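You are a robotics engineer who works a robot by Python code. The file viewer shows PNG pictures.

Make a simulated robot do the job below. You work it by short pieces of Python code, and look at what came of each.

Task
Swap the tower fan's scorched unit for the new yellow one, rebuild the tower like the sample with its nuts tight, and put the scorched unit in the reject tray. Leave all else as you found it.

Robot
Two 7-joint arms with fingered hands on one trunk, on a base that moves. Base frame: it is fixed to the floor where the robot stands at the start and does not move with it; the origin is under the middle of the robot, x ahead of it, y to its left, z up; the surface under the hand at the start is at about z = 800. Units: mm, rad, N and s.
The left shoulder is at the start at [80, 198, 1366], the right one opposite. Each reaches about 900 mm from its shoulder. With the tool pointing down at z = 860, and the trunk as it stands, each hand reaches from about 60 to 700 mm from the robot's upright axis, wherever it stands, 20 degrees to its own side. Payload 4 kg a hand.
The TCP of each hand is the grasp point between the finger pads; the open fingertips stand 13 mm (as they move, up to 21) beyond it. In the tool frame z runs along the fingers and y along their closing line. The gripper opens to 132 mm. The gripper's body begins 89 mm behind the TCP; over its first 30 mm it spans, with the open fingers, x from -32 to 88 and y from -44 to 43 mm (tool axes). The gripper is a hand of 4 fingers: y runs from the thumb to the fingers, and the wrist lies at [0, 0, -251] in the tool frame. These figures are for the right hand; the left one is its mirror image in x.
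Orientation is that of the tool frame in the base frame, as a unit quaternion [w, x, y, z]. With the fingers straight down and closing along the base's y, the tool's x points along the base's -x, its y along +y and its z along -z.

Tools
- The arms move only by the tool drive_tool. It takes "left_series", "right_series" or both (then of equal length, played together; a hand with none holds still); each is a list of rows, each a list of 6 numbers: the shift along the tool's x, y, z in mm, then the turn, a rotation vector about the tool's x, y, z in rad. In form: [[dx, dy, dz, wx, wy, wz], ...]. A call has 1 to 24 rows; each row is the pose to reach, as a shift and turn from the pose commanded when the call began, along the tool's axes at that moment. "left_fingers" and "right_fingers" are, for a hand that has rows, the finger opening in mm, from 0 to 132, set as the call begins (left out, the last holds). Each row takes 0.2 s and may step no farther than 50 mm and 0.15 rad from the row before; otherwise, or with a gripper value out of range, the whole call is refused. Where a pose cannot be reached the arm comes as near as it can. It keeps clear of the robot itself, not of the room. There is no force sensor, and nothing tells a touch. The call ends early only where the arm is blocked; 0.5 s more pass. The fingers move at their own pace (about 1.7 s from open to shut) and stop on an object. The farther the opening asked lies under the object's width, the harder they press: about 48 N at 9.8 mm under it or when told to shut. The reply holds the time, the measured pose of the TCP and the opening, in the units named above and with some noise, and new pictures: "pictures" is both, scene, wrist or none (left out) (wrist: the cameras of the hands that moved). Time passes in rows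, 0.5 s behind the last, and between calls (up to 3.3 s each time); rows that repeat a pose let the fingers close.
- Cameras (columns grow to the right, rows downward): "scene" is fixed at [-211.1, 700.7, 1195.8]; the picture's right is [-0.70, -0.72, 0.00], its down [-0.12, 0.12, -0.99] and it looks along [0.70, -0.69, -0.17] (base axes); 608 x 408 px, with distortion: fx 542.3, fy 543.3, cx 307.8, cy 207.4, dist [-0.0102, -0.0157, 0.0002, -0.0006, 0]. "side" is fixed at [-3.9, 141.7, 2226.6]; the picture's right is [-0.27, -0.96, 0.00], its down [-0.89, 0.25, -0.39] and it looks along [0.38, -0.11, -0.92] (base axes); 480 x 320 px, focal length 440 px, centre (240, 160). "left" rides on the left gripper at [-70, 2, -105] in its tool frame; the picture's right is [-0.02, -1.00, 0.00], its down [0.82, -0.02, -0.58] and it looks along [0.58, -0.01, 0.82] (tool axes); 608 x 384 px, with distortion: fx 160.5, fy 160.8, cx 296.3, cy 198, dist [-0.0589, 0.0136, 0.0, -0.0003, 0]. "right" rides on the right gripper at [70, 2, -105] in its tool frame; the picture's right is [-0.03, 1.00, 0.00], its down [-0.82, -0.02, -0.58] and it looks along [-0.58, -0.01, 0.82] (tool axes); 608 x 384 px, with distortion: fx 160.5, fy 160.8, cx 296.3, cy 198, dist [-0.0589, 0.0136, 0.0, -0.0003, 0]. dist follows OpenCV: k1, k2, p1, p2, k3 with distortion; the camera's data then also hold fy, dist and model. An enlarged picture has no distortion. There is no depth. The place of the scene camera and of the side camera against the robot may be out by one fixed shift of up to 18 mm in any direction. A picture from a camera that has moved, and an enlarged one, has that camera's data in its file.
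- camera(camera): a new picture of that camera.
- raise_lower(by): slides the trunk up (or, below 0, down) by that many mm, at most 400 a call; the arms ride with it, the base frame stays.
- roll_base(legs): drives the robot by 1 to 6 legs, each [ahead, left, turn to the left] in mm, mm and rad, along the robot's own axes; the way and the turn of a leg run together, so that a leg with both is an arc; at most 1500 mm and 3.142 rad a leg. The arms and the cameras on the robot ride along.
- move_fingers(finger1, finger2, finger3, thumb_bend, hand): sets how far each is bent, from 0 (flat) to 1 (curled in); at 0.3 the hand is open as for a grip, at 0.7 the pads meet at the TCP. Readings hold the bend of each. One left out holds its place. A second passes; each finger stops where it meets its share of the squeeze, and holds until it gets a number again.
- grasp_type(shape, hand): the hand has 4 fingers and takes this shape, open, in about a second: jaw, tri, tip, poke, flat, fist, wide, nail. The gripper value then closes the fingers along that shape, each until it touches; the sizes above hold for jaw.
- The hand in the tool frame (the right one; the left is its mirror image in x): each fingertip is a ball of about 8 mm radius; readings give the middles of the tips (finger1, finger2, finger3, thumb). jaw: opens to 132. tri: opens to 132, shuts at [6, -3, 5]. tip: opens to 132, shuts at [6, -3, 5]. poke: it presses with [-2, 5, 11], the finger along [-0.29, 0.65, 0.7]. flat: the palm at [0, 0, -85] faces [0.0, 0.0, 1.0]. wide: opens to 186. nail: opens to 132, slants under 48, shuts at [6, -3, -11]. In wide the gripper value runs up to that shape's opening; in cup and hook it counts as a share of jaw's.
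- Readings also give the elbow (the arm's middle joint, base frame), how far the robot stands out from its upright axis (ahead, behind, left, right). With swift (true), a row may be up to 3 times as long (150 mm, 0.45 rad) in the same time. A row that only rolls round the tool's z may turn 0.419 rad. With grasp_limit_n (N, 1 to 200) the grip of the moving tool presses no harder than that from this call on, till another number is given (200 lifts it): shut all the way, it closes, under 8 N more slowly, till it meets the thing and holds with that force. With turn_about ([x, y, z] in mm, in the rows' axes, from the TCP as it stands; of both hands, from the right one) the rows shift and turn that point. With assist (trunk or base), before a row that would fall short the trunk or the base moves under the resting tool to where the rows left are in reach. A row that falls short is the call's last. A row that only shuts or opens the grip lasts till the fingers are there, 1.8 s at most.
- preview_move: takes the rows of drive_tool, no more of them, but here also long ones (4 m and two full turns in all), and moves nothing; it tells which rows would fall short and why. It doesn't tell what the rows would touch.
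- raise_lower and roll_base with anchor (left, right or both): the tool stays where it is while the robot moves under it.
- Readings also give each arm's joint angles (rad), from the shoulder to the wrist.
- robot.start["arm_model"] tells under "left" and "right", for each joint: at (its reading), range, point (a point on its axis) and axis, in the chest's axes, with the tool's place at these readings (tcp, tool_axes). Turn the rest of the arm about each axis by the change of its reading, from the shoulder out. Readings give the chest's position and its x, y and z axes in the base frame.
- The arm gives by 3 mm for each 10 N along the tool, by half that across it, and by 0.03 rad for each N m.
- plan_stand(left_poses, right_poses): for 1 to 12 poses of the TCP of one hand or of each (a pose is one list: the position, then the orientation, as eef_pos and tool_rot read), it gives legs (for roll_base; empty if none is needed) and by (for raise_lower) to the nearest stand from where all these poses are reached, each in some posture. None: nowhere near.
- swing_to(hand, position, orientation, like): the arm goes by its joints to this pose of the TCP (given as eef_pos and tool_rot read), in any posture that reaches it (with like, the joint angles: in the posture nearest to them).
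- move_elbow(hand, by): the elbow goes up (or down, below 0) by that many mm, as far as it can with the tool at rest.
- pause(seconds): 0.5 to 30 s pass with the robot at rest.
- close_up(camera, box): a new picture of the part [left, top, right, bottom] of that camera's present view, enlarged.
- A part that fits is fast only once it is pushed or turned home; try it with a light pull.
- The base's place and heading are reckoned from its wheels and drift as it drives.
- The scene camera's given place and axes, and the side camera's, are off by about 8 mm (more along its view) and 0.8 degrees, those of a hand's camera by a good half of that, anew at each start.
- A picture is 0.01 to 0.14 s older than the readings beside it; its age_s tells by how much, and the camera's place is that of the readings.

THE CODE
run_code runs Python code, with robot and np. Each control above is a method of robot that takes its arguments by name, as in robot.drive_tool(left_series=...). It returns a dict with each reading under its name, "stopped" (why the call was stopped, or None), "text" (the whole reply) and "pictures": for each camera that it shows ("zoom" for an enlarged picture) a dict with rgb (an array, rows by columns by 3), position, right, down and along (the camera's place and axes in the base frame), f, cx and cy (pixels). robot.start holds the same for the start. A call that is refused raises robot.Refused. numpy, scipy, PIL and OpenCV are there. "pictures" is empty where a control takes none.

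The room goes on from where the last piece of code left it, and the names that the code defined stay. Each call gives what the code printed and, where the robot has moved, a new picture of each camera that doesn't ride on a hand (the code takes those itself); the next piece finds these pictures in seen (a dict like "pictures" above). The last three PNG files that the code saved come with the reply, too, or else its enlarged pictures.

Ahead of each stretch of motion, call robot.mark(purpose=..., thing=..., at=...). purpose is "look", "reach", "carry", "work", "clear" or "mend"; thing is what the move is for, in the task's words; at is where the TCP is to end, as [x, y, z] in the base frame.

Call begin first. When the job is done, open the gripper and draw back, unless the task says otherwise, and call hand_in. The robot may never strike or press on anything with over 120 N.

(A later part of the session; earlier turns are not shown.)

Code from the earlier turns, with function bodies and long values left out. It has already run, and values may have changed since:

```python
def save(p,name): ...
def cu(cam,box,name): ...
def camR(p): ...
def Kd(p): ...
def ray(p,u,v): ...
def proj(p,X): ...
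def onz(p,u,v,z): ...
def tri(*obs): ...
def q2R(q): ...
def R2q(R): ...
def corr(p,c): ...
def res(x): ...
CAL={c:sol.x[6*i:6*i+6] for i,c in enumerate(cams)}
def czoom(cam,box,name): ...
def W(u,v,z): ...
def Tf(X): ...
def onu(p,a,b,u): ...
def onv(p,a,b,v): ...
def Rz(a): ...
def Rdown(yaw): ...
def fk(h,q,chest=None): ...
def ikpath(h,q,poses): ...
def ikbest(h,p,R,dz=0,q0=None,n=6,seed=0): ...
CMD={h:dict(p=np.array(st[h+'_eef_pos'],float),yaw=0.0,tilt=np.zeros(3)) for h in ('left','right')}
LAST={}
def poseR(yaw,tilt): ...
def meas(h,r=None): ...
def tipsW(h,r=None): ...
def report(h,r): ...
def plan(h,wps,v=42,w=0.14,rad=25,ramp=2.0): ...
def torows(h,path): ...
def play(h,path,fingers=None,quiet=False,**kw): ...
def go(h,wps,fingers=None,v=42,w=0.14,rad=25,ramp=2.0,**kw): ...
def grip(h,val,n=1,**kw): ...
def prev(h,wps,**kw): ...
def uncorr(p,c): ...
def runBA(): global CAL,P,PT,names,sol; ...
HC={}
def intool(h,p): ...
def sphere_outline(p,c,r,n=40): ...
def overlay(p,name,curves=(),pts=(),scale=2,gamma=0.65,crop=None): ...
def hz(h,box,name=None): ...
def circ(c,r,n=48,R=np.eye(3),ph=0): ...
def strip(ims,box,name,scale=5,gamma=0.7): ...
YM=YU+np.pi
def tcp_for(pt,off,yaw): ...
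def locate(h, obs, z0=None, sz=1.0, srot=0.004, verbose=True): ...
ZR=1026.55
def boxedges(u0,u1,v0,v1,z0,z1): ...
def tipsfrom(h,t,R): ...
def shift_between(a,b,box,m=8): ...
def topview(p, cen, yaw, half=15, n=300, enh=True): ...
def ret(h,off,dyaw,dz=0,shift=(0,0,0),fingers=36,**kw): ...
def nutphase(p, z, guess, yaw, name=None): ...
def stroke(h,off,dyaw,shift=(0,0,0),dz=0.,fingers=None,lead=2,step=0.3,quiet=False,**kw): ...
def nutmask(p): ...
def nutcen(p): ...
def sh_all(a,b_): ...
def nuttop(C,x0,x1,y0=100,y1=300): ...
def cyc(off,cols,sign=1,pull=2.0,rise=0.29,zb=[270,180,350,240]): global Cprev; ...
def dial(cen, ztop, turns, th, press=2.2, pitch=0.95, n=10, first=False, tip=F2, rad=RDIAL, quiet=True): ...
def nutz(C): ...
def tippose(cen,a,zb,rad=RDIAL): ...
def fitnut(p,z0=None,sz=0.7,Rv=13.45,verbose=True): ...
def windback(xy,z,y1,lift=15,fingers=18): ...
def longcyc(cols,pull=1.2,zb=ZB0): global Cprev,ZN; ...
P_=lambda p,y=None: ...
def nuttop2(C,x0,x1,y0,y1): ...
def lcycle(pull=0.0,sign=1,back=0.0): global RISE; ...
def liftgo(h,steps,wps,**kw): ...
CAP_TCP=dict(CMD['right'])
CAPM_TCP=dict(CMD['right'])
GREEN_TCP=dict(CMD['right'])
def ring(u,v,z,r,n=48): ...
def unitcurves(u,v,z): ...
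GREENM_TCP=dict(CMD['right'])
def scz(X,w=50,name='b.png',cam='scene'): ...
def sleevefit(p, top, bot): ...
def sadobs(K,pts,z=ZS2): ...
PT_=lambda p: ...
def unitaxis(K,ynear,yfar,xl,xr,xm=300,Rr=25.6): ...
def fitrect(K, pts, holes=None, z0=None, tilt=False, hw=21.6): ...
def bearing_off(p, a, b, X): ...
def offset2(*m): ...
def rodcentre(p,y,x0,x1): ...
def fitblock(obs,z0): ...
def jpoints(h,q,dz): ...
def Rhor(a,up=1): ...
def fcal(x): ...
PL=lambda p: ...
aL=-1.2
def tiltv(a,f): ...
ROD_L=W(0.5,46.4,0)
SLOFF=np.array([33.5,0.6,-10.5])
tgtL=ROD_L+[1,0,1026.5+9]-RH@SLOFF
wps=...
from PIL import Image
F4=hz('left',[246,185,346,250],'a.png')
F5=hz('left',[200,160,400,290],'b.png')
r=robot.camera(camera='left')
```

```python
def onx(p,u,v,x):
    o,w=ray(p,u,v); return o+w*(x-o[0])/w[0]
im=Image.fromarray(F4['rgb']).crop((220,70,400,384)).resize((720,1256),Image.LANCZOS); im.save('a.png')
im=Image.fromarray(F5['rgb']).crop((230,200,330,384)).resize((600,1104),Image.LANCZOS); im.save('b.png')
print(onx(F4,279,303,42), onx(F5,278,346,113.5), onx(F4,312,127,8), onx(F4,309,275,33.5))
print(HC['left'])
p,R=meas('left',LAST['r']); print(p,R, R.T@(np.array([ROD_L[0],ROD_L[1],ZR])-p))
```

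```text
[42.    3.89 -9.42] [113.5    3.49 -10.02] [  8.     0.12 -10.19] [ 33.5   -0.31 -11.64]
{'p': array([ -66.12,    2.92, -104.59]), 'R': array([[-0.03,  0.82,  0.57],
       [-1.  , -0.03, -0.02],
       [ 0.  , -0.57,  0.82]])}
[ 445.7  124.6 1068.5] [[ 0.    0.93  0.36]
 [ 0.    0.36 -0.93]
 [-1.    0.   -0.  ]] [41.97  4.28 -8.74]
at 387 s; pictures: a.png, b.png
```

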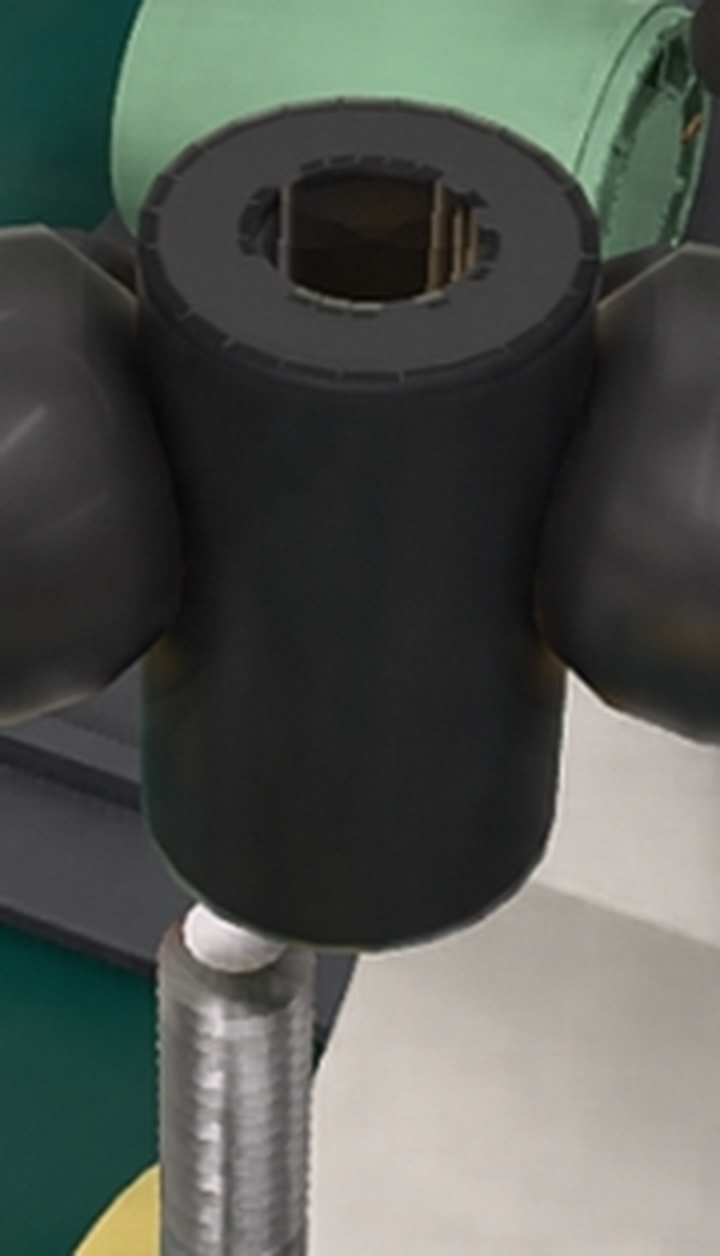

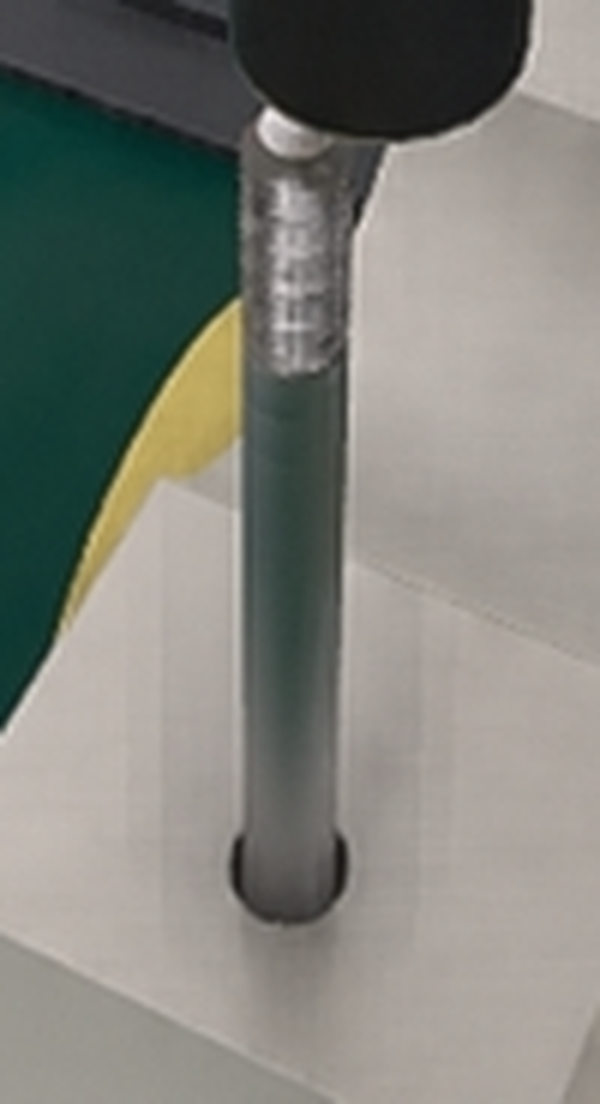

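```python
from scipy.optimize import least_squares
def c4(x,y): return (220+x/4-0.375,70+y/4-0.375)
top=[c4(*k) for k in [(138,240),(150,195),(190,150),(260,112),(360,96),(450,104),(530,140),(585,195),(600,250),(585,305),(520,360),(400,390),(280,378),(180,330)]]
bot=[c4(*k) for k in [(143,800),(150,840),(200,900),(270,938),(350,952),(430,940),(500,903),(548,850),(558,800)]]
def circ(c,a,R,n=180):
    a=a/np.linalg.norm(a); e1=np.cross(a,[0,0,1.]); e1/=np.linalg.norm(e1); e2=np.cross(a,e1); t=np.linspace(0,2*np.pi,n,endpoint=False)
    return c+R*(np.cos(t)[:,None]*e1+np.sin(t)[:,None]*e2)
def dist(P,pts):
    return [np.min(np.linalg.norm(P-np.array(q),axis=1)) for q in pts]
def res(x,R=7.4):
    a=np.array([1,x[3],x[4]]); a/=np.linalg.norm(a); c=x[:3]
    return np.r_[dist(proj(F4,circ(c-25.5*a,a,R,1500)),top),dist(proj(F4,circ(c,a,R,1500)),bot)]
for R_ in (7.2,7.4,7.5):
    s=least_squares(lambda x:res(x,R_),[33.5,0,-11,0,0],diff_step=1e-2,x_scale=[1,1,1,.05,.05]); print(R_,np.round(s.x,3),np.sqrt(np.mean(s.fun**2)))
from scipy.optimize import minimize
for R_ in (7.2,7.4,7.5):
    s=minimize(lambda x:np.sum(res(x*[1,1,1,.05,.05],R_)**2),[33.5,0,-11,0.1,0.1],method='Nelder-Mead',options=dict(initial_simplex=np.array([33.5,0,-11,0,0])+np.r_[np.zeros((1,5)),np.eye(5)],maxiter=1500)); print(R_,s.x*[1,1,1,.05,.05]*[1,1,1,1000,1000],np.sqrt(s.fun/23))
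print(onx(F4,*c4(235,935),42), onx(F5,230+290/6-.42,200+868/6-.42,113.5))
```

```text
7.2 [ 32.36  -0.02 -11.24  -0.01   0.03] 0.5769401569734504
7.4 [33.79 -0.06 -9.81 -0.01  0.01] 0.4573694312749606
7.5 [33.71 -0.07 -9.84 -0.01  0.02] 0.6853964369020711
7.2 [ 32.17  -0.01 -11.43  -6.87  31.37] 0.546623277824003
7.4 [33.65 -0.06 -9.95 -6.92 16.99] 0.42002452276711705
7.5 [34.36 -0.08 -9.24 -6.67  9.65] 0.4499457422578098
[42.    3.98 -9.5 ] [113.5    3.54  -9.33]
at 387 s; pictures: none, as the robot has not moved
```

```python
RL=poseR(CMD['left']['yaw'],CMD['left']['tilt'])
def PLh(d): return (CMD['left']['p']+RL@np.array(d,float),CMD['left']['yaw'],CMD['left']['tilt'])
w_=[PLh([4.5,4.05,0.5])]
robot.mark(purpose='mend',thing='left sleeve',at=[float(x) for x in w_[0][0]])
r=go('left',w_,v=4)
F6=hz('left',[246,185,346,250],'a.png')
F7=hz('left',[200,160,400,290],'b.png')
im=Image.fromarray(F6['rgb']).crop((220,70,400,384)).resize((720,1256),Image.LANCZOS); im.save('a.png')
im=Image.fromarray(F7['rgb']).crop((230,200,330,384)).resize((600,1104),Image.LANCZOS); im.save('b.png')
p,R=meas('left',LAST['r']); print(R.T@(np.array([ROD_L[0],ROD_L[1],ZR])-p))
```

```text
left t=388.4 stop=None pos [ 451.3  125.1 1064.5] T[   5.68   37.38 1064.5 ] err [-3.52 -0.29  0.  ] roterr(mrad) [ 2.7  -3.56 -6.98] yaw -1.20 grip 3.9 q [ 0.53 -0.29  0.45  1.49  2.33 -2.15  0.82] chest z 1397.4
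   tips [[-18.0, 4.7, -11.5], [17.6, 13.2, -12.4], [17.9, -13.3, -12.0], [-18.3, -7.5, -12.3]] bend [0.76, 0.73, 0.73, 0.87]
[ 37.96  -1.24 -10.3 ]
at 388 s; pictures: scene, side, a.png, b.png
```

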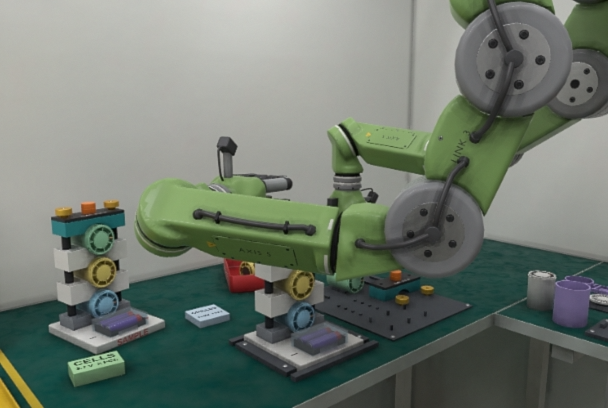

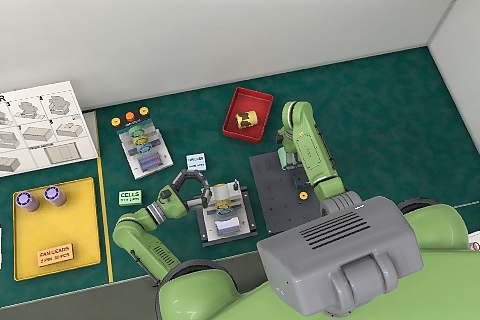

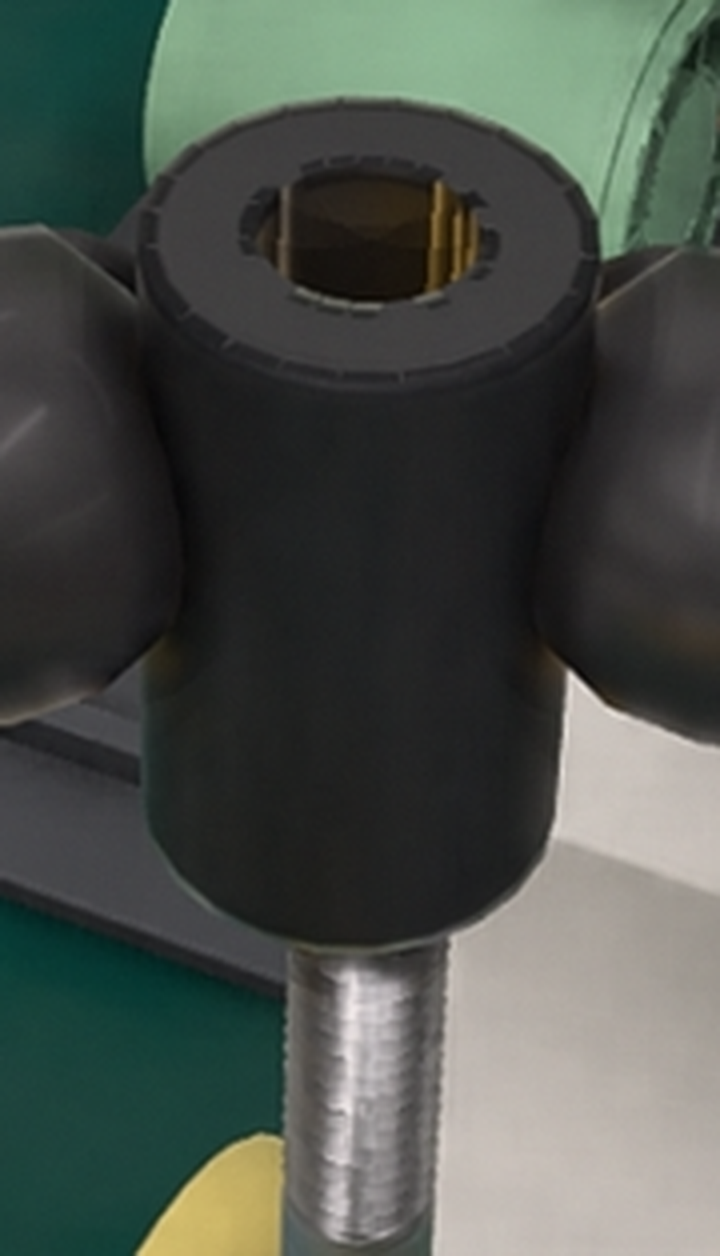

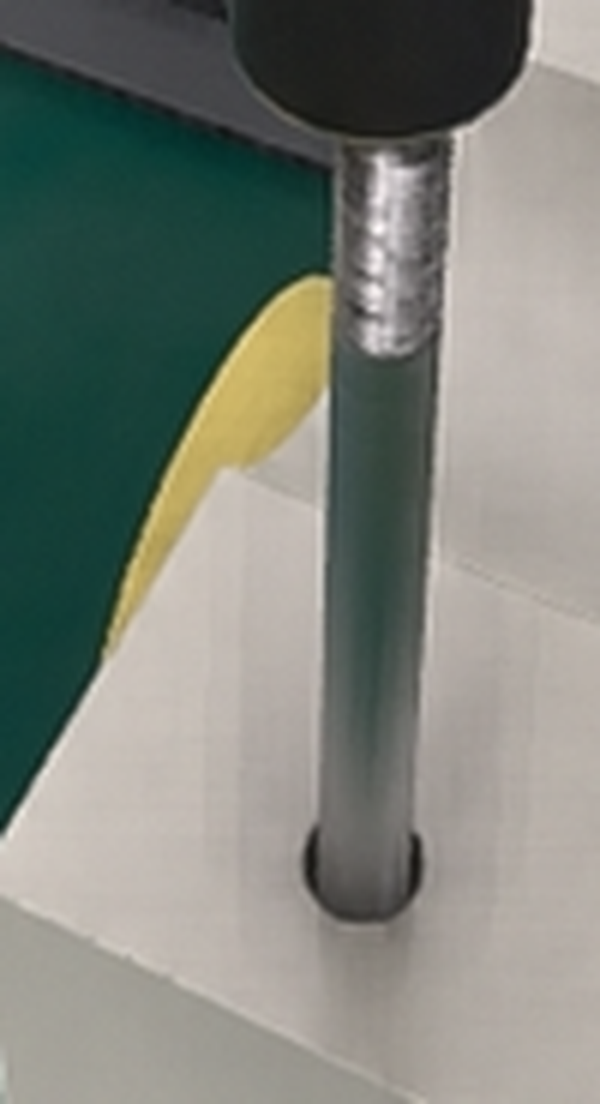

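```python
def c6(x,y): return (230+x/6-.42,200+y/6-.42)
print('base',onx(F7,*c6(363,866),109.5), 'earlier',onx(F5,*c6(290,868),113.5))
# thread end (front lowest point) 
o,w=ray(F4,*c4(235,935))
a=onz(F5,*c6(300,378),-9.4-3); print('thread end earlier',a)
print('thread end now', onx(F7,*c6(387,358),a[0]-4.0)+[0,0,3])
print('rod mid now',onz(F6,*c4(368,980),-10.7), onz(F6,*c4(360,1200),-10.7))
```

```text
base [109.5   -1.18 -11.23] earlier [113.5    3.54  -9.33]
thread end earlier [ 57.94   3.57 -12.4 ]
thread end now [ 53.94  -0.95 -11.03]
rod mid now [ 42.93  -1.   -10.7 ] [ 55.69  -1.12 -10.7 ]
at 388 s; pictures: none, as the robot has not moved
```

```python
w_=[PLh([2.2,-0.95,-1.1])]
r=go('left',w_,v=3)
def lookS():
    global F6,F7
    F6=hz('left',[246,185,346,250])
    F7=hz('left',[200,160,400,290])
    A_=Image.fromarray(F6['rgb']).crop((220,70,400,384)).resize((720,1256),Image.LANCZOS); A_.save('a.png')
    Image.fromarray(F7['rgb']).crop((230,200,330,384)).resize((600,1104),Image.LANCZOS).save('b.png')
    p,R=meas('left',LAST['r']); print(R.T@(np.array([ROD_L[0],ROD_L[1],ZR])-p))
lookS()
```

```text
left t=389.3 stop=None pos [ 450.7  124.  1061.5] T[   5.14   36.25 1061.5 ] err [-2.83 -2.07 -0.8 ] roterr(mrad) [ 3.87 -4.36 -5.81] yaw -1.20 grip 3.9 q [ 0.53 -0.29  0.45  1.49  2.33 -2.15  0.82] chest z 1397.4
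   tips [[-18.0, 4.7, -11.5], [17.6, 13.2, -12.4], [17.9, -13.3, -12.0], [-18.3, -7.5, -12.3]] bend [0.76, 0.73, 0.73, 0.87]
[ 34.97  -0.3  -11.09]
at 389 s; pictures: scene, side, a.png, b.png
```

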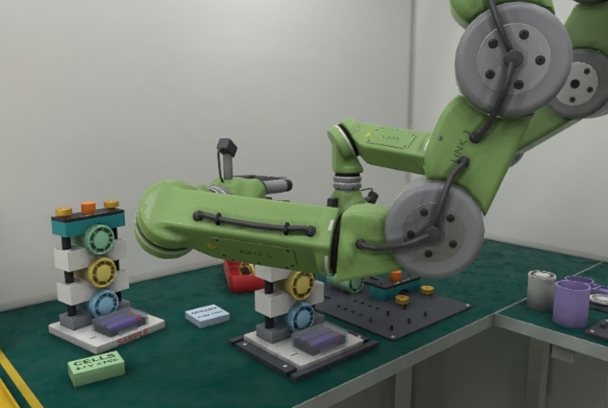

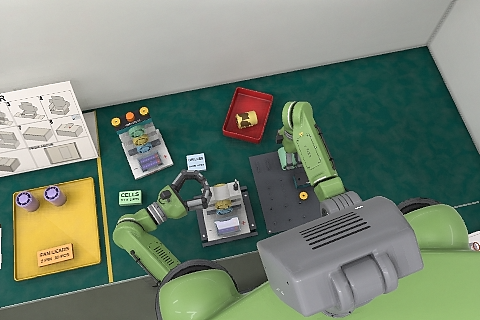

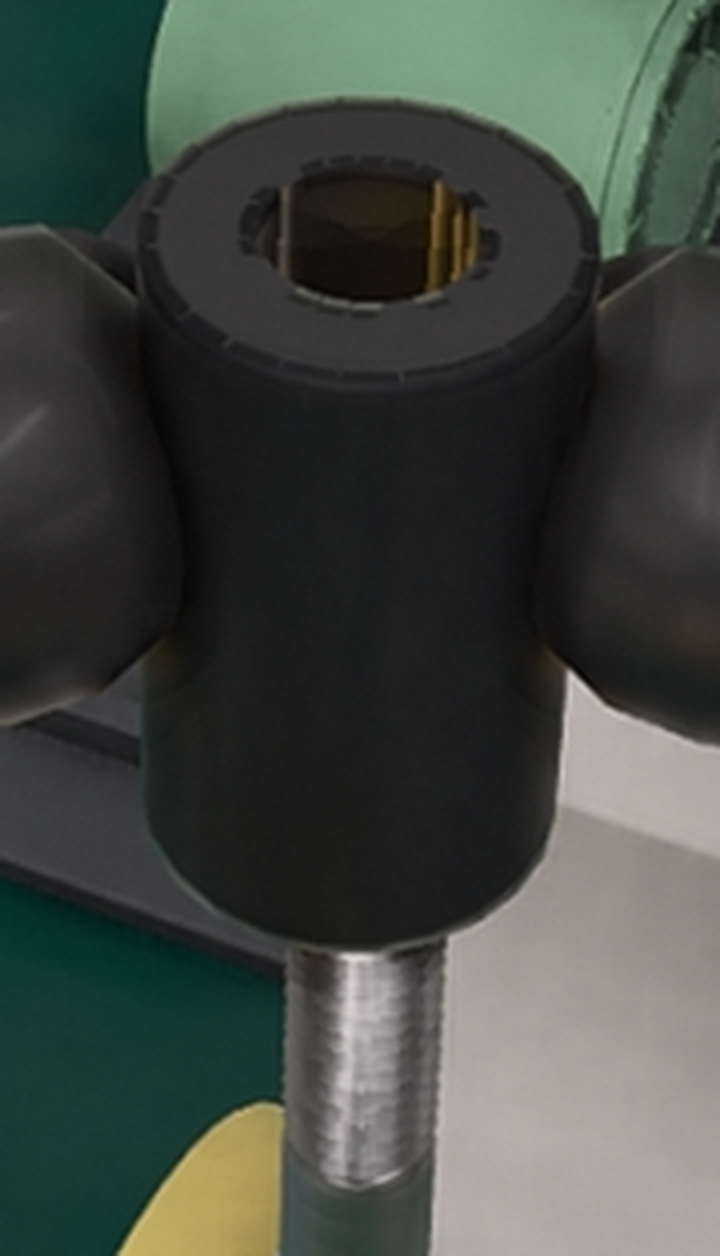

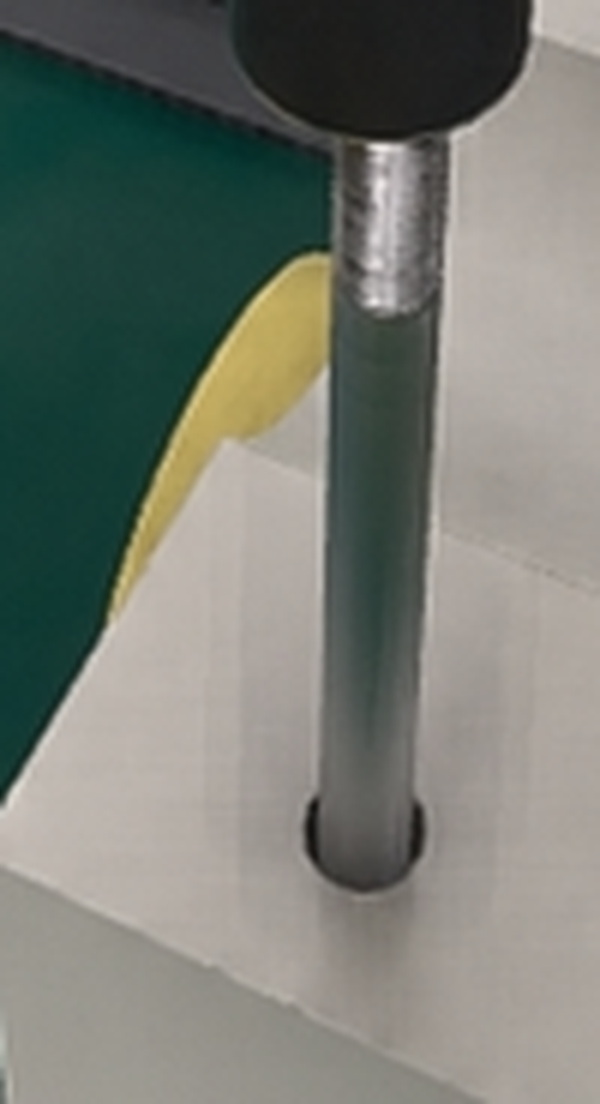

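```python
for dx in (6.2,6.6,7.0):
    print(dx,'base',onx(F7,*c6(365,836),113.5-dx),'thread end', onx(F7,*c6(387,320),a[0]-dx)+[0,0,3])
print('rod mid now',onz(F6,*c4(366,980),-10.7), onz(F6,*c4(358,1200),-10.7))
```

```text
6.2 base [107.3   -1.24 -10.45] thread end [ 51.74  -0.88 -10.34]
6.6 base [106.9   -1.23 -10.67] thread end [ 51.34  -0.87 -10.65]
7.0 base [106.5   -1.22 -10.88] thread end [ 50.94  -0.86 -10.96]
rod mid now [ 42.93  -0.92 -10.7 ] [ 55.69  -1.04 -10.7 ]
at 389 s; pictures: none, as the robot has not moved
```

```python
p0=CMD['left']['p'].copy()
def rowL(d): return np.r_[p0+RL@np.array(d,float),CMD['left']['yaw'],CMD['left']['tilt']]
path=[rowL(d) for d in [(0.3,-0.7,-0.5),(0.8,-0.7,-0.5),(1.6,-0.7,-0.5),(2.8,-0.7,-0.5),(4.4,-0.7,-0.5),(6.2,-0.7,-0.5),(8,-0.7,-0.5)]]
r=play('left',path)
lookS()
```

```text
left t=391.1 stop=None pos [ 449.3  125.6 1054.5] T[   3.66   37.77 1054.5 ] err [-3.4  -0.68  0.2 ] roterr(mrad) [ 3.87 -4.36 -5.81] yaw -1.20 grip 3.9 q [ 0.53 -0.28  0.44  1.47  2.33 -2.16  0.8 ] chest z 1397.4
   tips [[-18.0, 4.7, -11.5], [17.6, 13.2, -12.4], [17.9, -13.3, -12.0], [-18.3, -7.5, -12.3]] bend [0.76, 0.73, 0.73, 0.87]
[27.97  0.47 -9.11]
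at 391 s; pictures: scene, side, a.png, b.png
```

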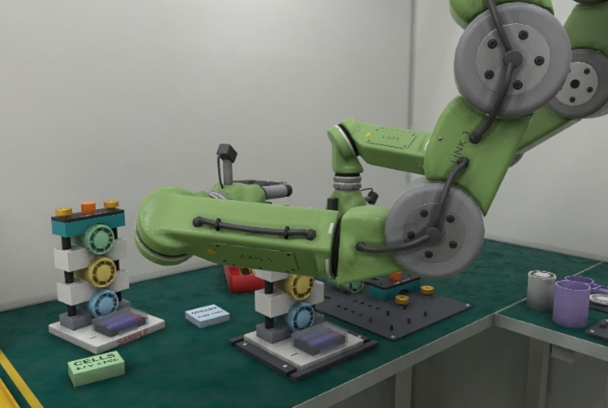

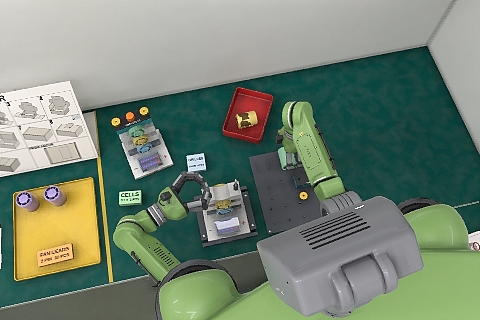

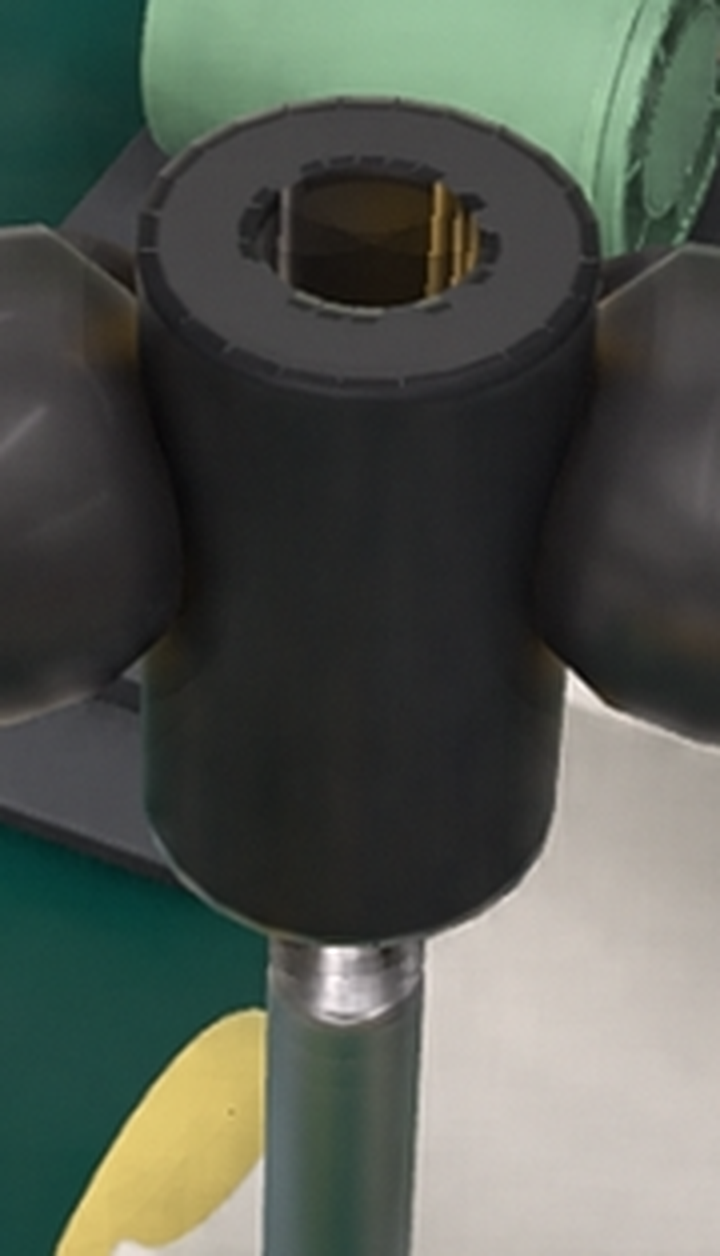

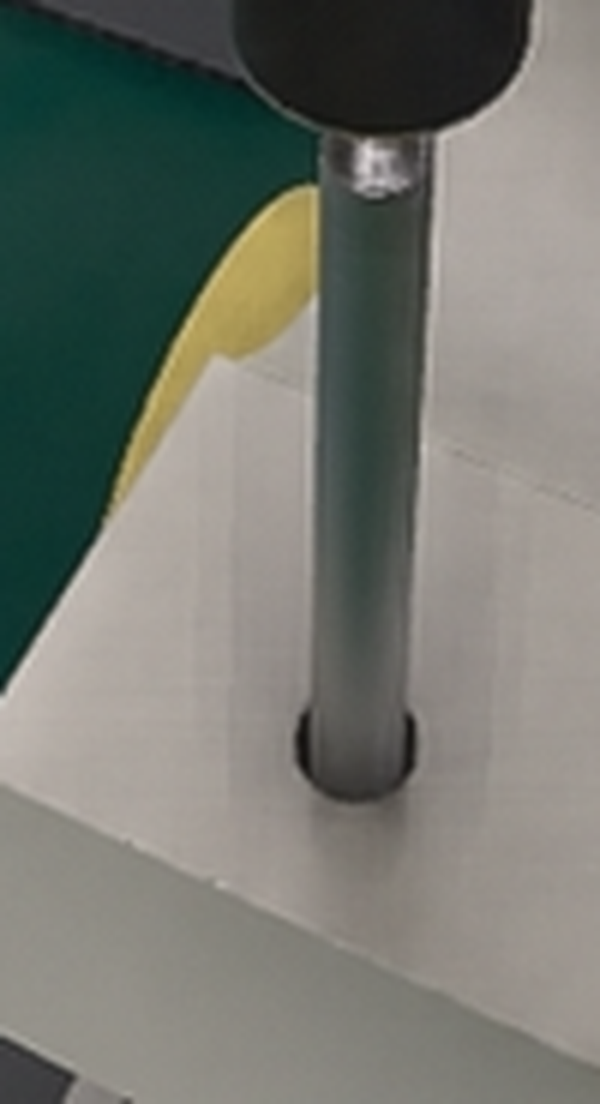

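```python
print([np.round(j['range'],2) for j in robot.start['arm_model']['left']['joints']] if 'joints' in robot.start['arm_model']['left'] else robot.start['arm_model']['left'])
print(prev('left',[PLh([30,0,0.2]),PLh([63,0,0.2]),PLh([63,0,-60])]))
```

```text
{'at': [0.37978, -0.13806, 1.46049, 0.51784, 0.85608, -2.32391, 2.04692], 'range': [[-1.8675, 1.8675], [-1.15192, 2.16421], [-0.45379, 1.65806], [0.03491, 2.56563], [-2.86234, 2.86234], [-2.86234, 2.86234], [-3.00197, 3.00197]], 'point': [[75.9, 196.8, 100.5], [76.2, 196.9, 0.5], [55.2, 188.4, -166.0], [214.6, 252.0, -171.8], [310.9, 290.4, -180.2], [496.5, 364.5, -124.4], [497.0, 364.7, -194.4]], 'axis': [[-0.0028, -0.0005, 1.0], [0.3706, -0.9288, 0.0006], [0.3706, -0.9288, 0.0006], [0.3706, -0.9288, 0.0006], [-0.8945, -0.3571, -0.269], [-0.4006, -0.7706, 0.4957], [-0.0061, -0.0027, 1.0]], 'slides': [False, False, False, False, False, False, False], 'tcp': [498.1, 365.2, -375.8], 'tool_axes': [[-1.0, 0.0008, -0.0061], [0.0008, 1.0, 0.0027], [0.0061, 0.0027, -1.0]]}
5 every row is in reach
left fingertips at the last pose, as now bent (base frame): [[427.0, 195.0, 1009.0], [435.0, 198.0, 973.0], [411.0, 189.0, 973.0], [417.0, 191.0, 1009.0]]
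None
at 391 s; pictures: scene, side
```

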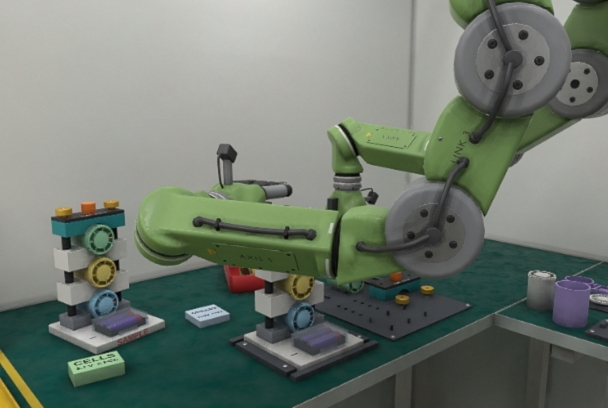

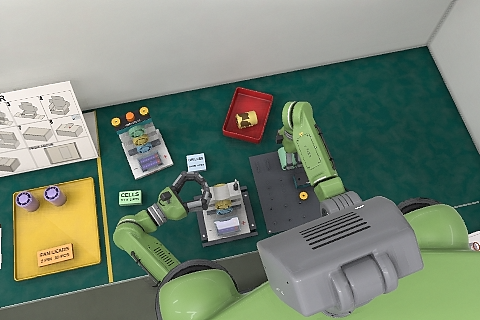

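```python
w_=[PLh([27,0,0.2])]
robot.mark(purpose='mend',thing='left sleeve',at=[float(x) for x in PLh([64,0,0.2])[0]])
r=go('left',w_,v=7)
r=robot.move_fingers(finger1=0.62,thumb_bend=0.5,hand='left'); LAST['r']=r; report('left',r)
F8=hz('left',[200,130,400,260],'a.png')
```

```text
left t=392.6 stop=None pos [ 448.6  125.7 1025.8] T[   2.95   37.83 1025.8 ] err [-4.17 -0.39 -1.5 ] roterr(mrad) [ 3.87 -4.36 -5.81] yaw -1.20 grip 3.9 q [ 0.53 -0.25  0.39  1.4   2.32 -2.16  0.72] chest z 1397.4
   tips [[-18.0, 4.7, -11.5], [17.6, 13.2, -12.4], [17.9, -13.3, -12.0], [-18.3, -7.5, -12.3]] bend [0.76, 0.73, 0.73, 0.87]
left t=393.9 stop=None pos [ 448.4  126.  1025.8] T[   2.74   38.12 1025.8 ] err [-4.37 -0.09 -1.5 ] roterr(mrad) [ 4.67 -3.19 -2.68] yaw -1.20 grip 17.5 q [ 0.53 -0.25  0.39  1.4   2.32 -2.16  0.72] chest z 1397.4
   tips [[-18.2, 7.9, -5.7], [18.2, 13.5, -11.0], [17.9, -12.7, -11.3], [-17.8, -24.0, -3.4]] bend [0.73, 0.72, 0.72, 0.54]
at 394 s; pictures: scene, side, a.png
```

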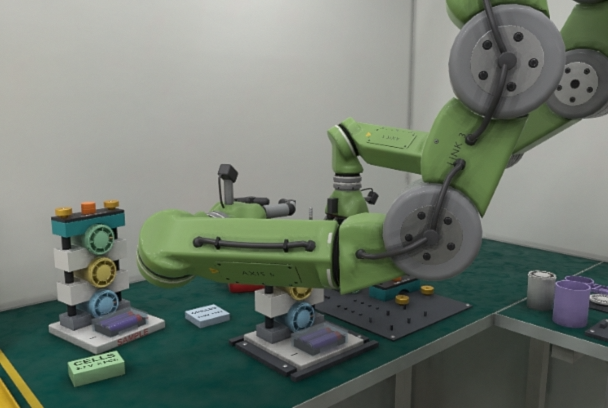

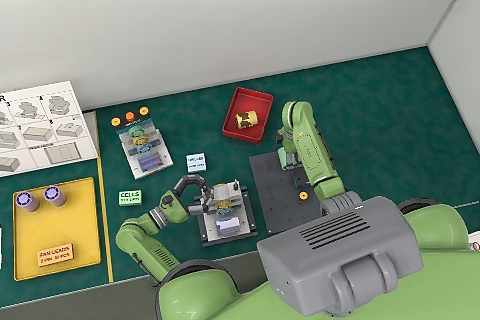

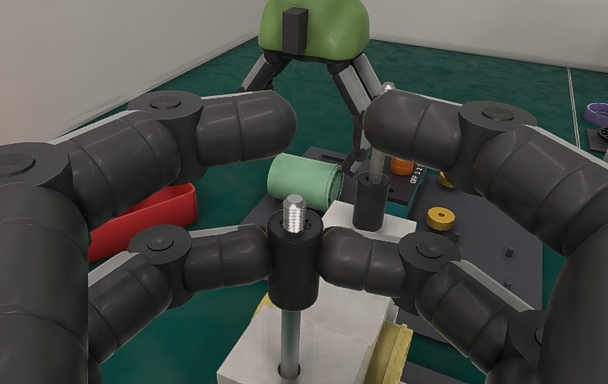

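```python
r=robot.move_fingers(finger1=0.5,hand='left'); LAST['r']=r; report('left',r)
F8=hz('left',[200,130,400,260],'a.png')
```

```text
left t=394.8 stop=None pos [ 448.5  125.9 1025.8] T[   2.84   38.03 1025.8 ] err [-4.27 -0.19 -1.5 ] roterr(mrad) [ 4.67 -3.19 -2.68] yaw -1.20 grip 31.4 q [ 0.53 -0.25  0.39  1.4   2.32 -2.16  0.72] chest z 1397.4
   tips [[-18.2, 18.3, -1.2], [18.2, 13.5, -11.0], [17.9, -12.7, -11.3], [-18.1, -28.1, -3.2]] bend [0.66, 0.72, 0.72, 0.45]
at 395 s; pictures: scene, side, a.png
```

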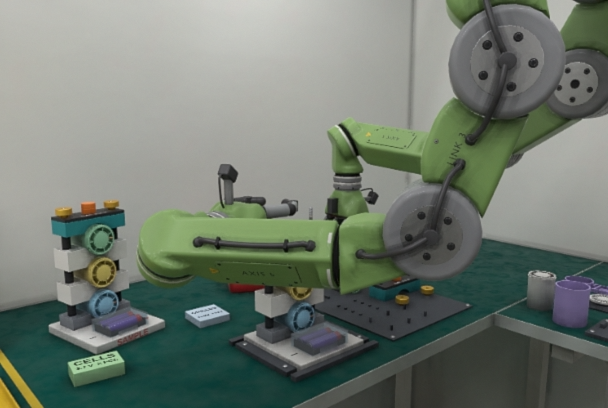

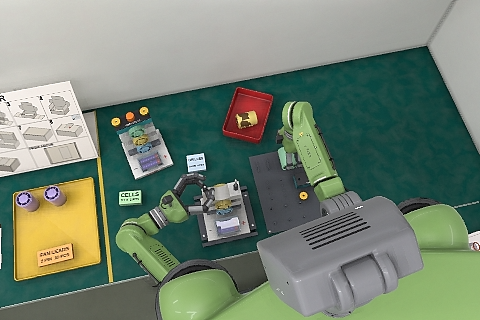

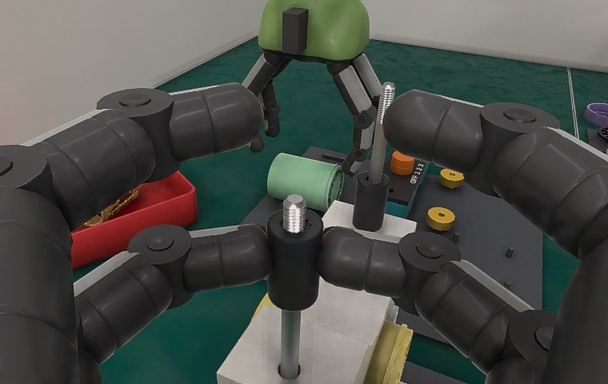

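```python
r=go('left',[PLh([36,0.2,0.2])],v=9)
F8=hz('left',[200,130,400,260],'a.png')
F9=hz('left',[246,185,346,250],'b.png')
```

```text
left t=396.5 stop=None pos [450.3 125.3 990.9] T[  4.67  37.52 990.9 ] err [-2.73 -0.68 -0.4 ] roterr(mrad) [ 1.17 -0.8  -3.85] yaw -1.20 grip 33.2 q [ 0.53 -0.2   0.33  1.3   2.29 -2.15  0.6 ] chest z 1397.4
   tips [[-17.6, 20.8, -0.7], [18.2, 13.5, -11.0], [17.9, -12.7, -11.3], [-18.1, -28.1, -3.2]] bend [0.65, 0.72, 0.72, 0.44]
at 397 s; pictures: scene, side, a.png, b.png
```

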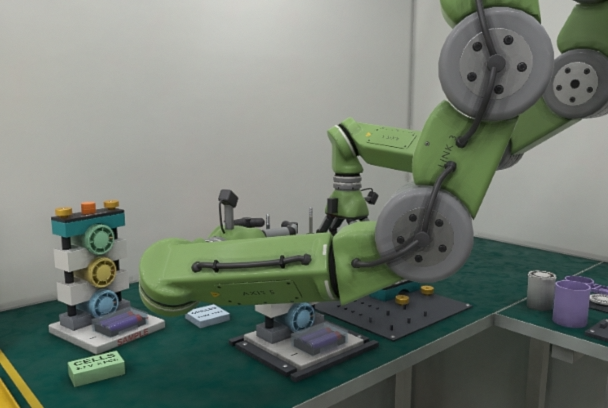

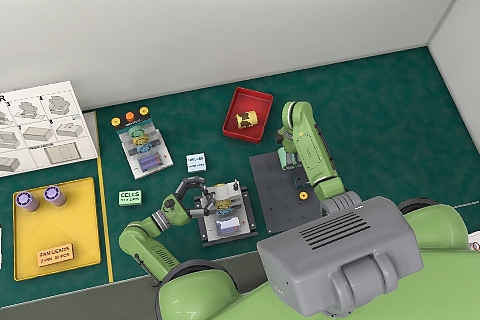

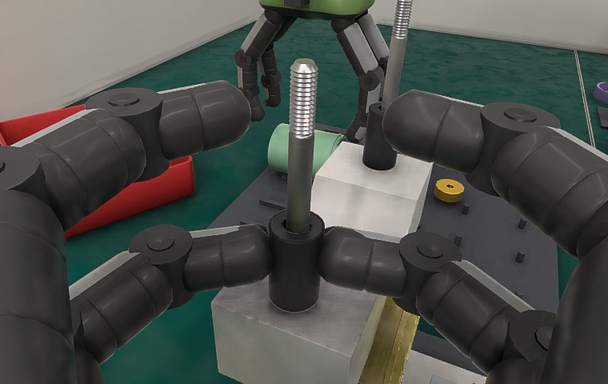

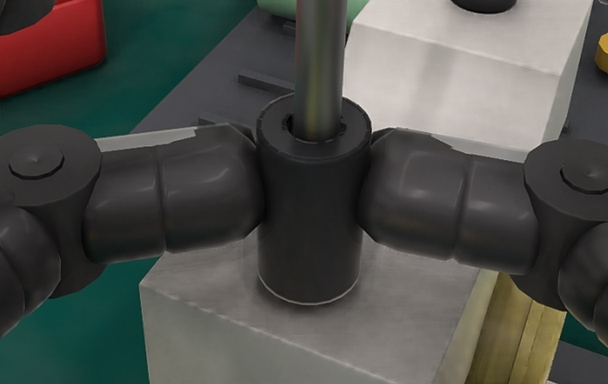

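```python
pS=corr(seen['scene'],CAL['S']); pD=corr(seen['side'],CAL['D'])
print(onz(pD,116,121,1024),onz(pD,144,111,1024), onz(pS,65,209,1024), onz(pS,110,203,1024))
print(CMD['left'])
```

```text
[ 730.45  347.3  1024.  ] [ 742.09  257.22 1024.  ] [ 732.74  343.11 1024.  ] [ 736.17  261.46 1024.  ]
{'p': array([453.03, 125.98, 991.3 ]), 'yaw': -1.2, 'tilt': array([-1.46, -0.57,  0.  ])}
at 397 s; pictures: none, as the robot has not moved
```

```python
parkL=np.array([490.,360,1020])
w_=[PLh([-1,0,-60]),(np.array([440.,265,1020]),-0.7,tiltv(-0.7,0.6)),(parkL,0.0,np.zeros(3))]
prev('left',w_)
robot.mark(purpose='clear',thing='left sleeve',at=[float(x) for x in parkL])
c=CMD['left']; hold=np.r_[c['p'],c['yaw'],c['tilt']]
path=np.vstack([[hold]*4,plan('left',w_,v=36,w=0.13,rad=30,ramp=3)])
print(len(path))
r=play('left',path,fingers=46,grasp_limit_n=30)
G1=scz([444,88,960],130,'a.png')
```

```text
19 every row is in reach
left fingertips at the last pose, as now bent (base frame): [[505.0, 380.0, 1021.0], [469.0, 373.0, 1031.0], [469.0, 347.0, 1031.0], [505.0, 332.0, 1023.0]]
25
left t=403.0 stop=None pos [ 486.   359.3 1021.7] T[  27.67  273.11 1021.7 ] err [-4.  -0.7  1.7] roterr(mrad) [2. 0. 0.] yaw 0.00 grip 47.2 q [ 0.38 -0.1   1.07  1.03  1.12 -2.67  2.31] chest z 1411.5
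   tips [[-18.2, 31.4, -10.6], [18.2, 30.3, -11.1], [18.1, -31.0, -10.8], [-18.2, -30.7, -10.9]] bend [0.6, 0.6, 0.6, 0.43]
at 403 s; pictures: scene, side, a.png
```

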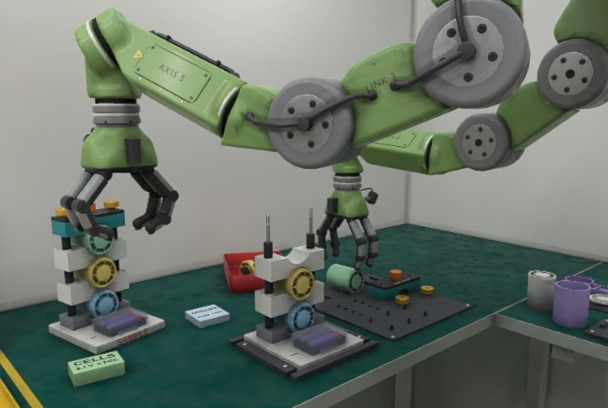

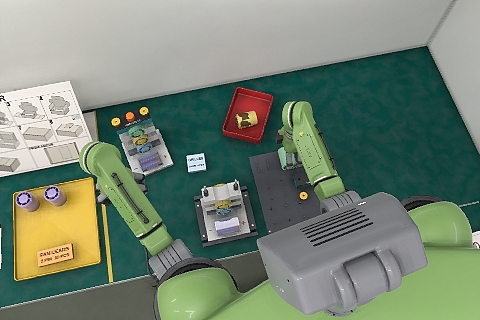

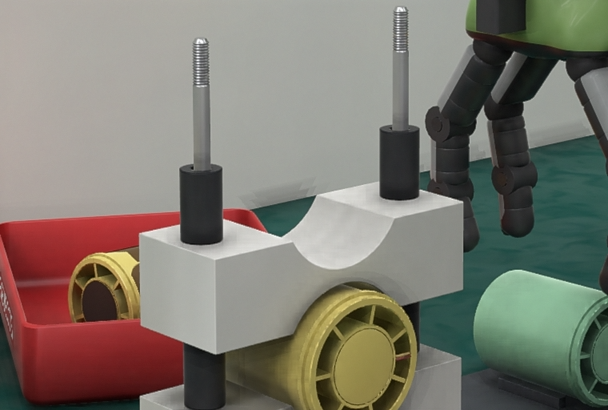

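```python
print(LAST['r']['text'])
print(GREENM_TCP,GREEN_TCP,CAPM_TCP,CAP_TCP)
G2=hz('right',[205,60,395,260],'a.png')
G3=scz([545,-167,850],90,'b.png')
G4=scz([444,88,880],120,'c.png')
```

```text
clock: 403.0
left_eef_pos: [486.0, 359.3, 1021.7]
left_tool_rot: [0.0, 0.0, 1.0, 0.001]
left_grip_width: 47.2
left_shape: nail
left_bend: [0.6, 0.6, 0.6, 0.43]
left_fingertips: [[-18.2, 31.4, -10.6], [18.2, 30.3, -11.1], [18.1, -31.0, -10.8], [-18.2, -30.7, -10.9]]
left_joint angles: [0.379, -0.098, 1.07, 1.033, 1.122, -2.672, 2.314]
left_elbow: [213.1, 251.2, 1178.7]
right_eef_pos: [544.0, -167.9, 875.7]
right_tool_rot: [0.001, -0.688, 0.726, 0.001]
right_grip_width: 83.5
right_shape: jaw
right_bend: [0.45, 0.45, 0.45, 0.45]
right_fingertips: [[17.9, 50.1, 5.3], [-18.4, 50.1, 5.7], [-17.6, -48.4, 5.6], [19.2, -50.1, 5.0]]
right_joint angles: [-0.061, 0.112, 0.593, 0.953, 2.464, 2.033, -0.565]
right_elbow: [234.7, -187.2, 1139.3]
left joints allow a turn about the tool's z of: [5.411, -0.873]
trunk travel left (down, up): [-806.0, 34.0]
robot x, y, heading: [0.4, -2.5, -0.0]
stands out: [617.0, 275.0, 437.0, 275.0]
chest position: [3.2, 0.3, 1411.5]
chest axes: [[1.0, 0.0, -0.0023], [0.0, 1.0, -0.0005], [0.0023, 0.0005, 1.0]]
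{'p': array([ 545.2 , -166.96,  847.8 ]), 'yaw': 1.5166911199830724, 'tilt': array([0., 0., 0.])} {'p': array([446.13,  88.92, 983.7 ]), 'yaw': 1.5166911199830724, 'tilt': array([0., 0., 0.])} {'p': array([ 456. , -226. ,  825.8]), 'yaw': 1.5166911199830724, 'tilt': array([0., 0., 0.])} {'p': array([ 445.51,   90.04, 1004.2 ]), 'yaw': 1.5166911199830724, 'tilt': array([0., 0., 0.])}
at 403 s; pictures: a.png, b.png, c.png
```

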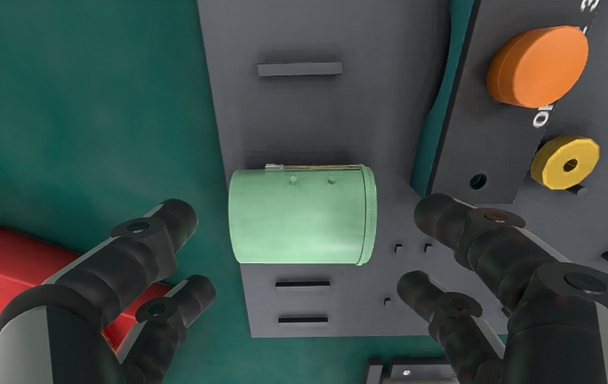

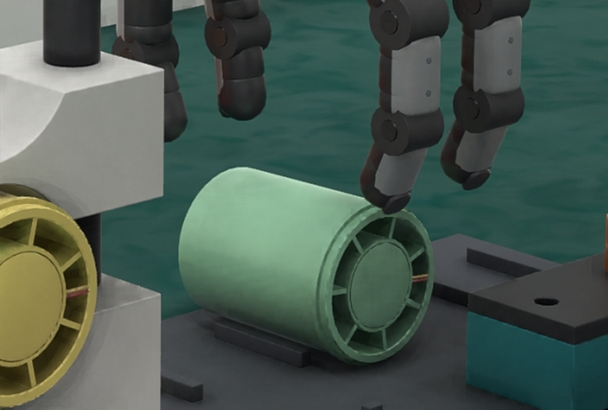

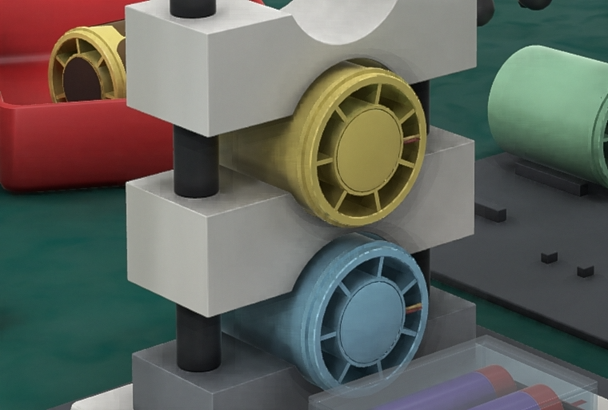

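```python
print(unitaxis(G2,169.5,263.3,229,377,Rr=24.5))
print(unitaxis(G2,169.5,263.3,229,377,Rr=25))
Image.fromarray(G2['rgb']).crop((210,140,400,280)).resize((1140,840),Image.LANCZOS).save('a.png')
g=G2['rgb'].astype(float)
print(np.round(g[160:178,248:256].mean(1)).astype(int).tolist()); print(np.round(g[256:270,296:304].mean(1)).astype(int).tolist())
```

```text
(array([-1.84, -0.65, 45.17]), np.float64(65.92280288300114))
(array([-3.26, -0.62, 48.11]), np.float64(67.26816620714403))
[[49, 51, 54], [50, 52, 55], [47, 49, 51], [46, 48, 51], [41, 43, 46], [41, 43, 46], [40, 42, 44], [40, 42, 44], [31, 36, 36], [48, 61, 54], [74, 95, 82], [67, 94, 76], [71, 101, 80], [76, 108, 86], [80, 115, 90], [88, 125, 98], [96, 135, 106], [99, 140, 109]]
[[170, 224, 185], [171, 224, 185], [171, 224, 185], [170, 224, 185], [170, 223, 184], [172, 223, 185], [197, 240, 209], [134, 162, 145], [84, 97, 93], [97, 101, 104], [97, 99, 104], [98, 99, 104], [98, 99, 104], [98, 100, 105]]
at 403 s; pictures: a.png
```

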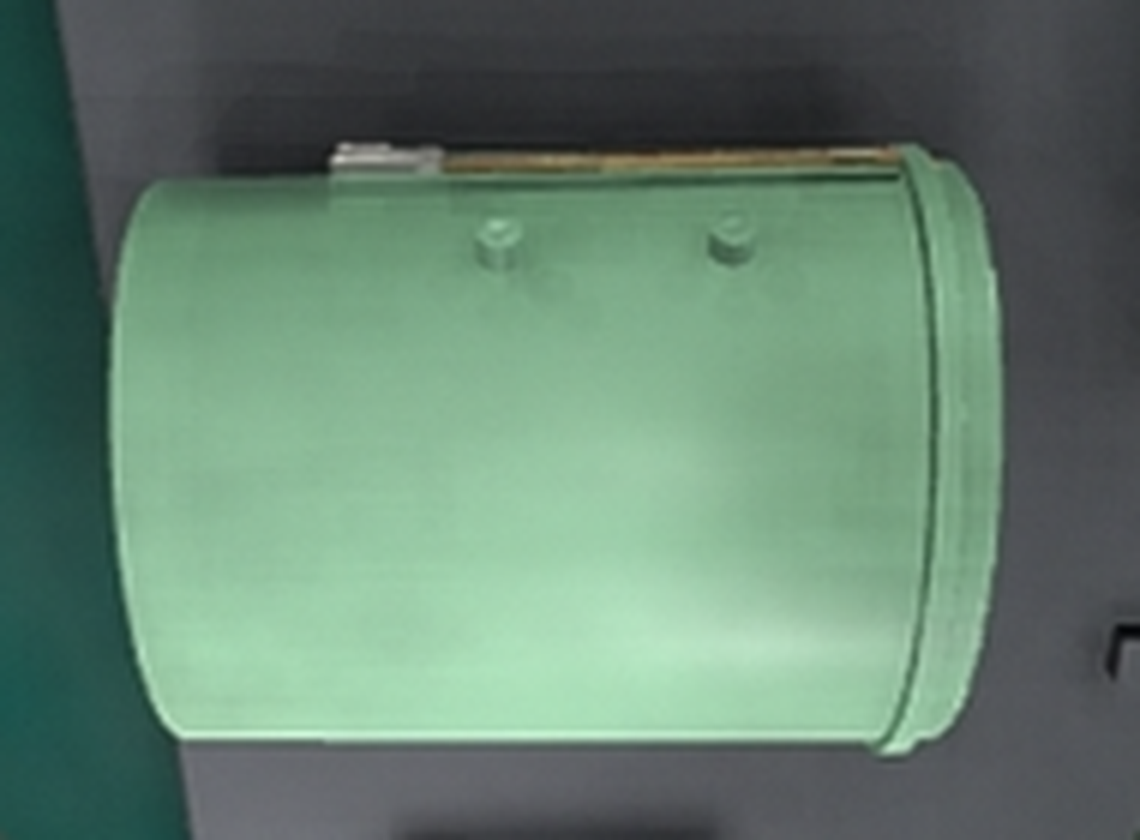

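```python
print(unitaxis(G2,190,299,229,377,Rr=24.5))
print(unitaxis(G2,168.6,263.0,228.2,376.8,Rr=24.5))
print(unitaxis(G2,169.0,263.0,228.2,376.8,Rr=24.5))
print(HC['right'])
```

```text
(array([-2.03, -1.11, 16.9 ]), np.float64(54.476227777327665))
(array([-1.18, -0.88, 44.5 ]), np.float64(65.73191585617315))
(array([-1.54, -0.87, 45.02]), np.float64(66.04648604338303))
{'p': array([ 67.98,  -2.29, -99.04]), 'R': array([[-0.02, -0.82, -0.58],
       [ 1.  , -0.02, -0.01],
       [ 0.  , -0.58,  0.82]])}
at 403 s; pictures: none, as the robot has not moved
```

```python
robot.mark(purpose='reach',thing='green unit',at=[float(x) for x in GREENM_TCP['p']])
r=go('right',[(GREENM_TCP['p'],YM)],v=10)
r=play('right',[P_(GREENM_TCP['p'])]*4,fingers=54,grasp_limit_n=34)
G5=hz('right',[205,60,395,260],'a.png')
G6=scz([545,-167,850],90,'b.png')
```

```text
right t=405.0 stop=None pos [ 545.6 -167.2  849.8] T[ 115.65 -249.39  849.8 ] err [ 0.4  -0.24  2.  ] roterr(mrad) [ 2.83 -0.08  0.37] yaw 1.52 grip 83.5 q [-0.07  0.15  0.52  0.92  2.52  1.93 -0.51] chest z 1411.5
   tips [[17.9, 50.1, 5.3], [-18.4, 50.1, 5.7], [-17.6, -48.4, 5.6], [19.2, -50.1, 5.0]] bend [0.45, 0.45, 0.45, 0.45]
right t=406.6 stop=None pos [ 545.6 -167.1  849.6] T[ 115.65 -249.29  849.6 ] err [ 0.4  -0.14  1.8 ] roterr(mrad) [ 2.83 -0.08  0.37] yaw 1.52 grip 60.2 q [-0.07  0.15  0.52  0.92  2.52  1.93 -0.51] chest z 1411.5
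   tips [[17.5, 38.9, 4.4], [-17.5, 39.1, 5.1], [-17.6, -37.9, 5.0], [19.0, -38.6, 4.0]] bend [0.51, 0.51, 0.52, 0.51]
at 407 s; pictures: scene, side, a.png, b.png
```

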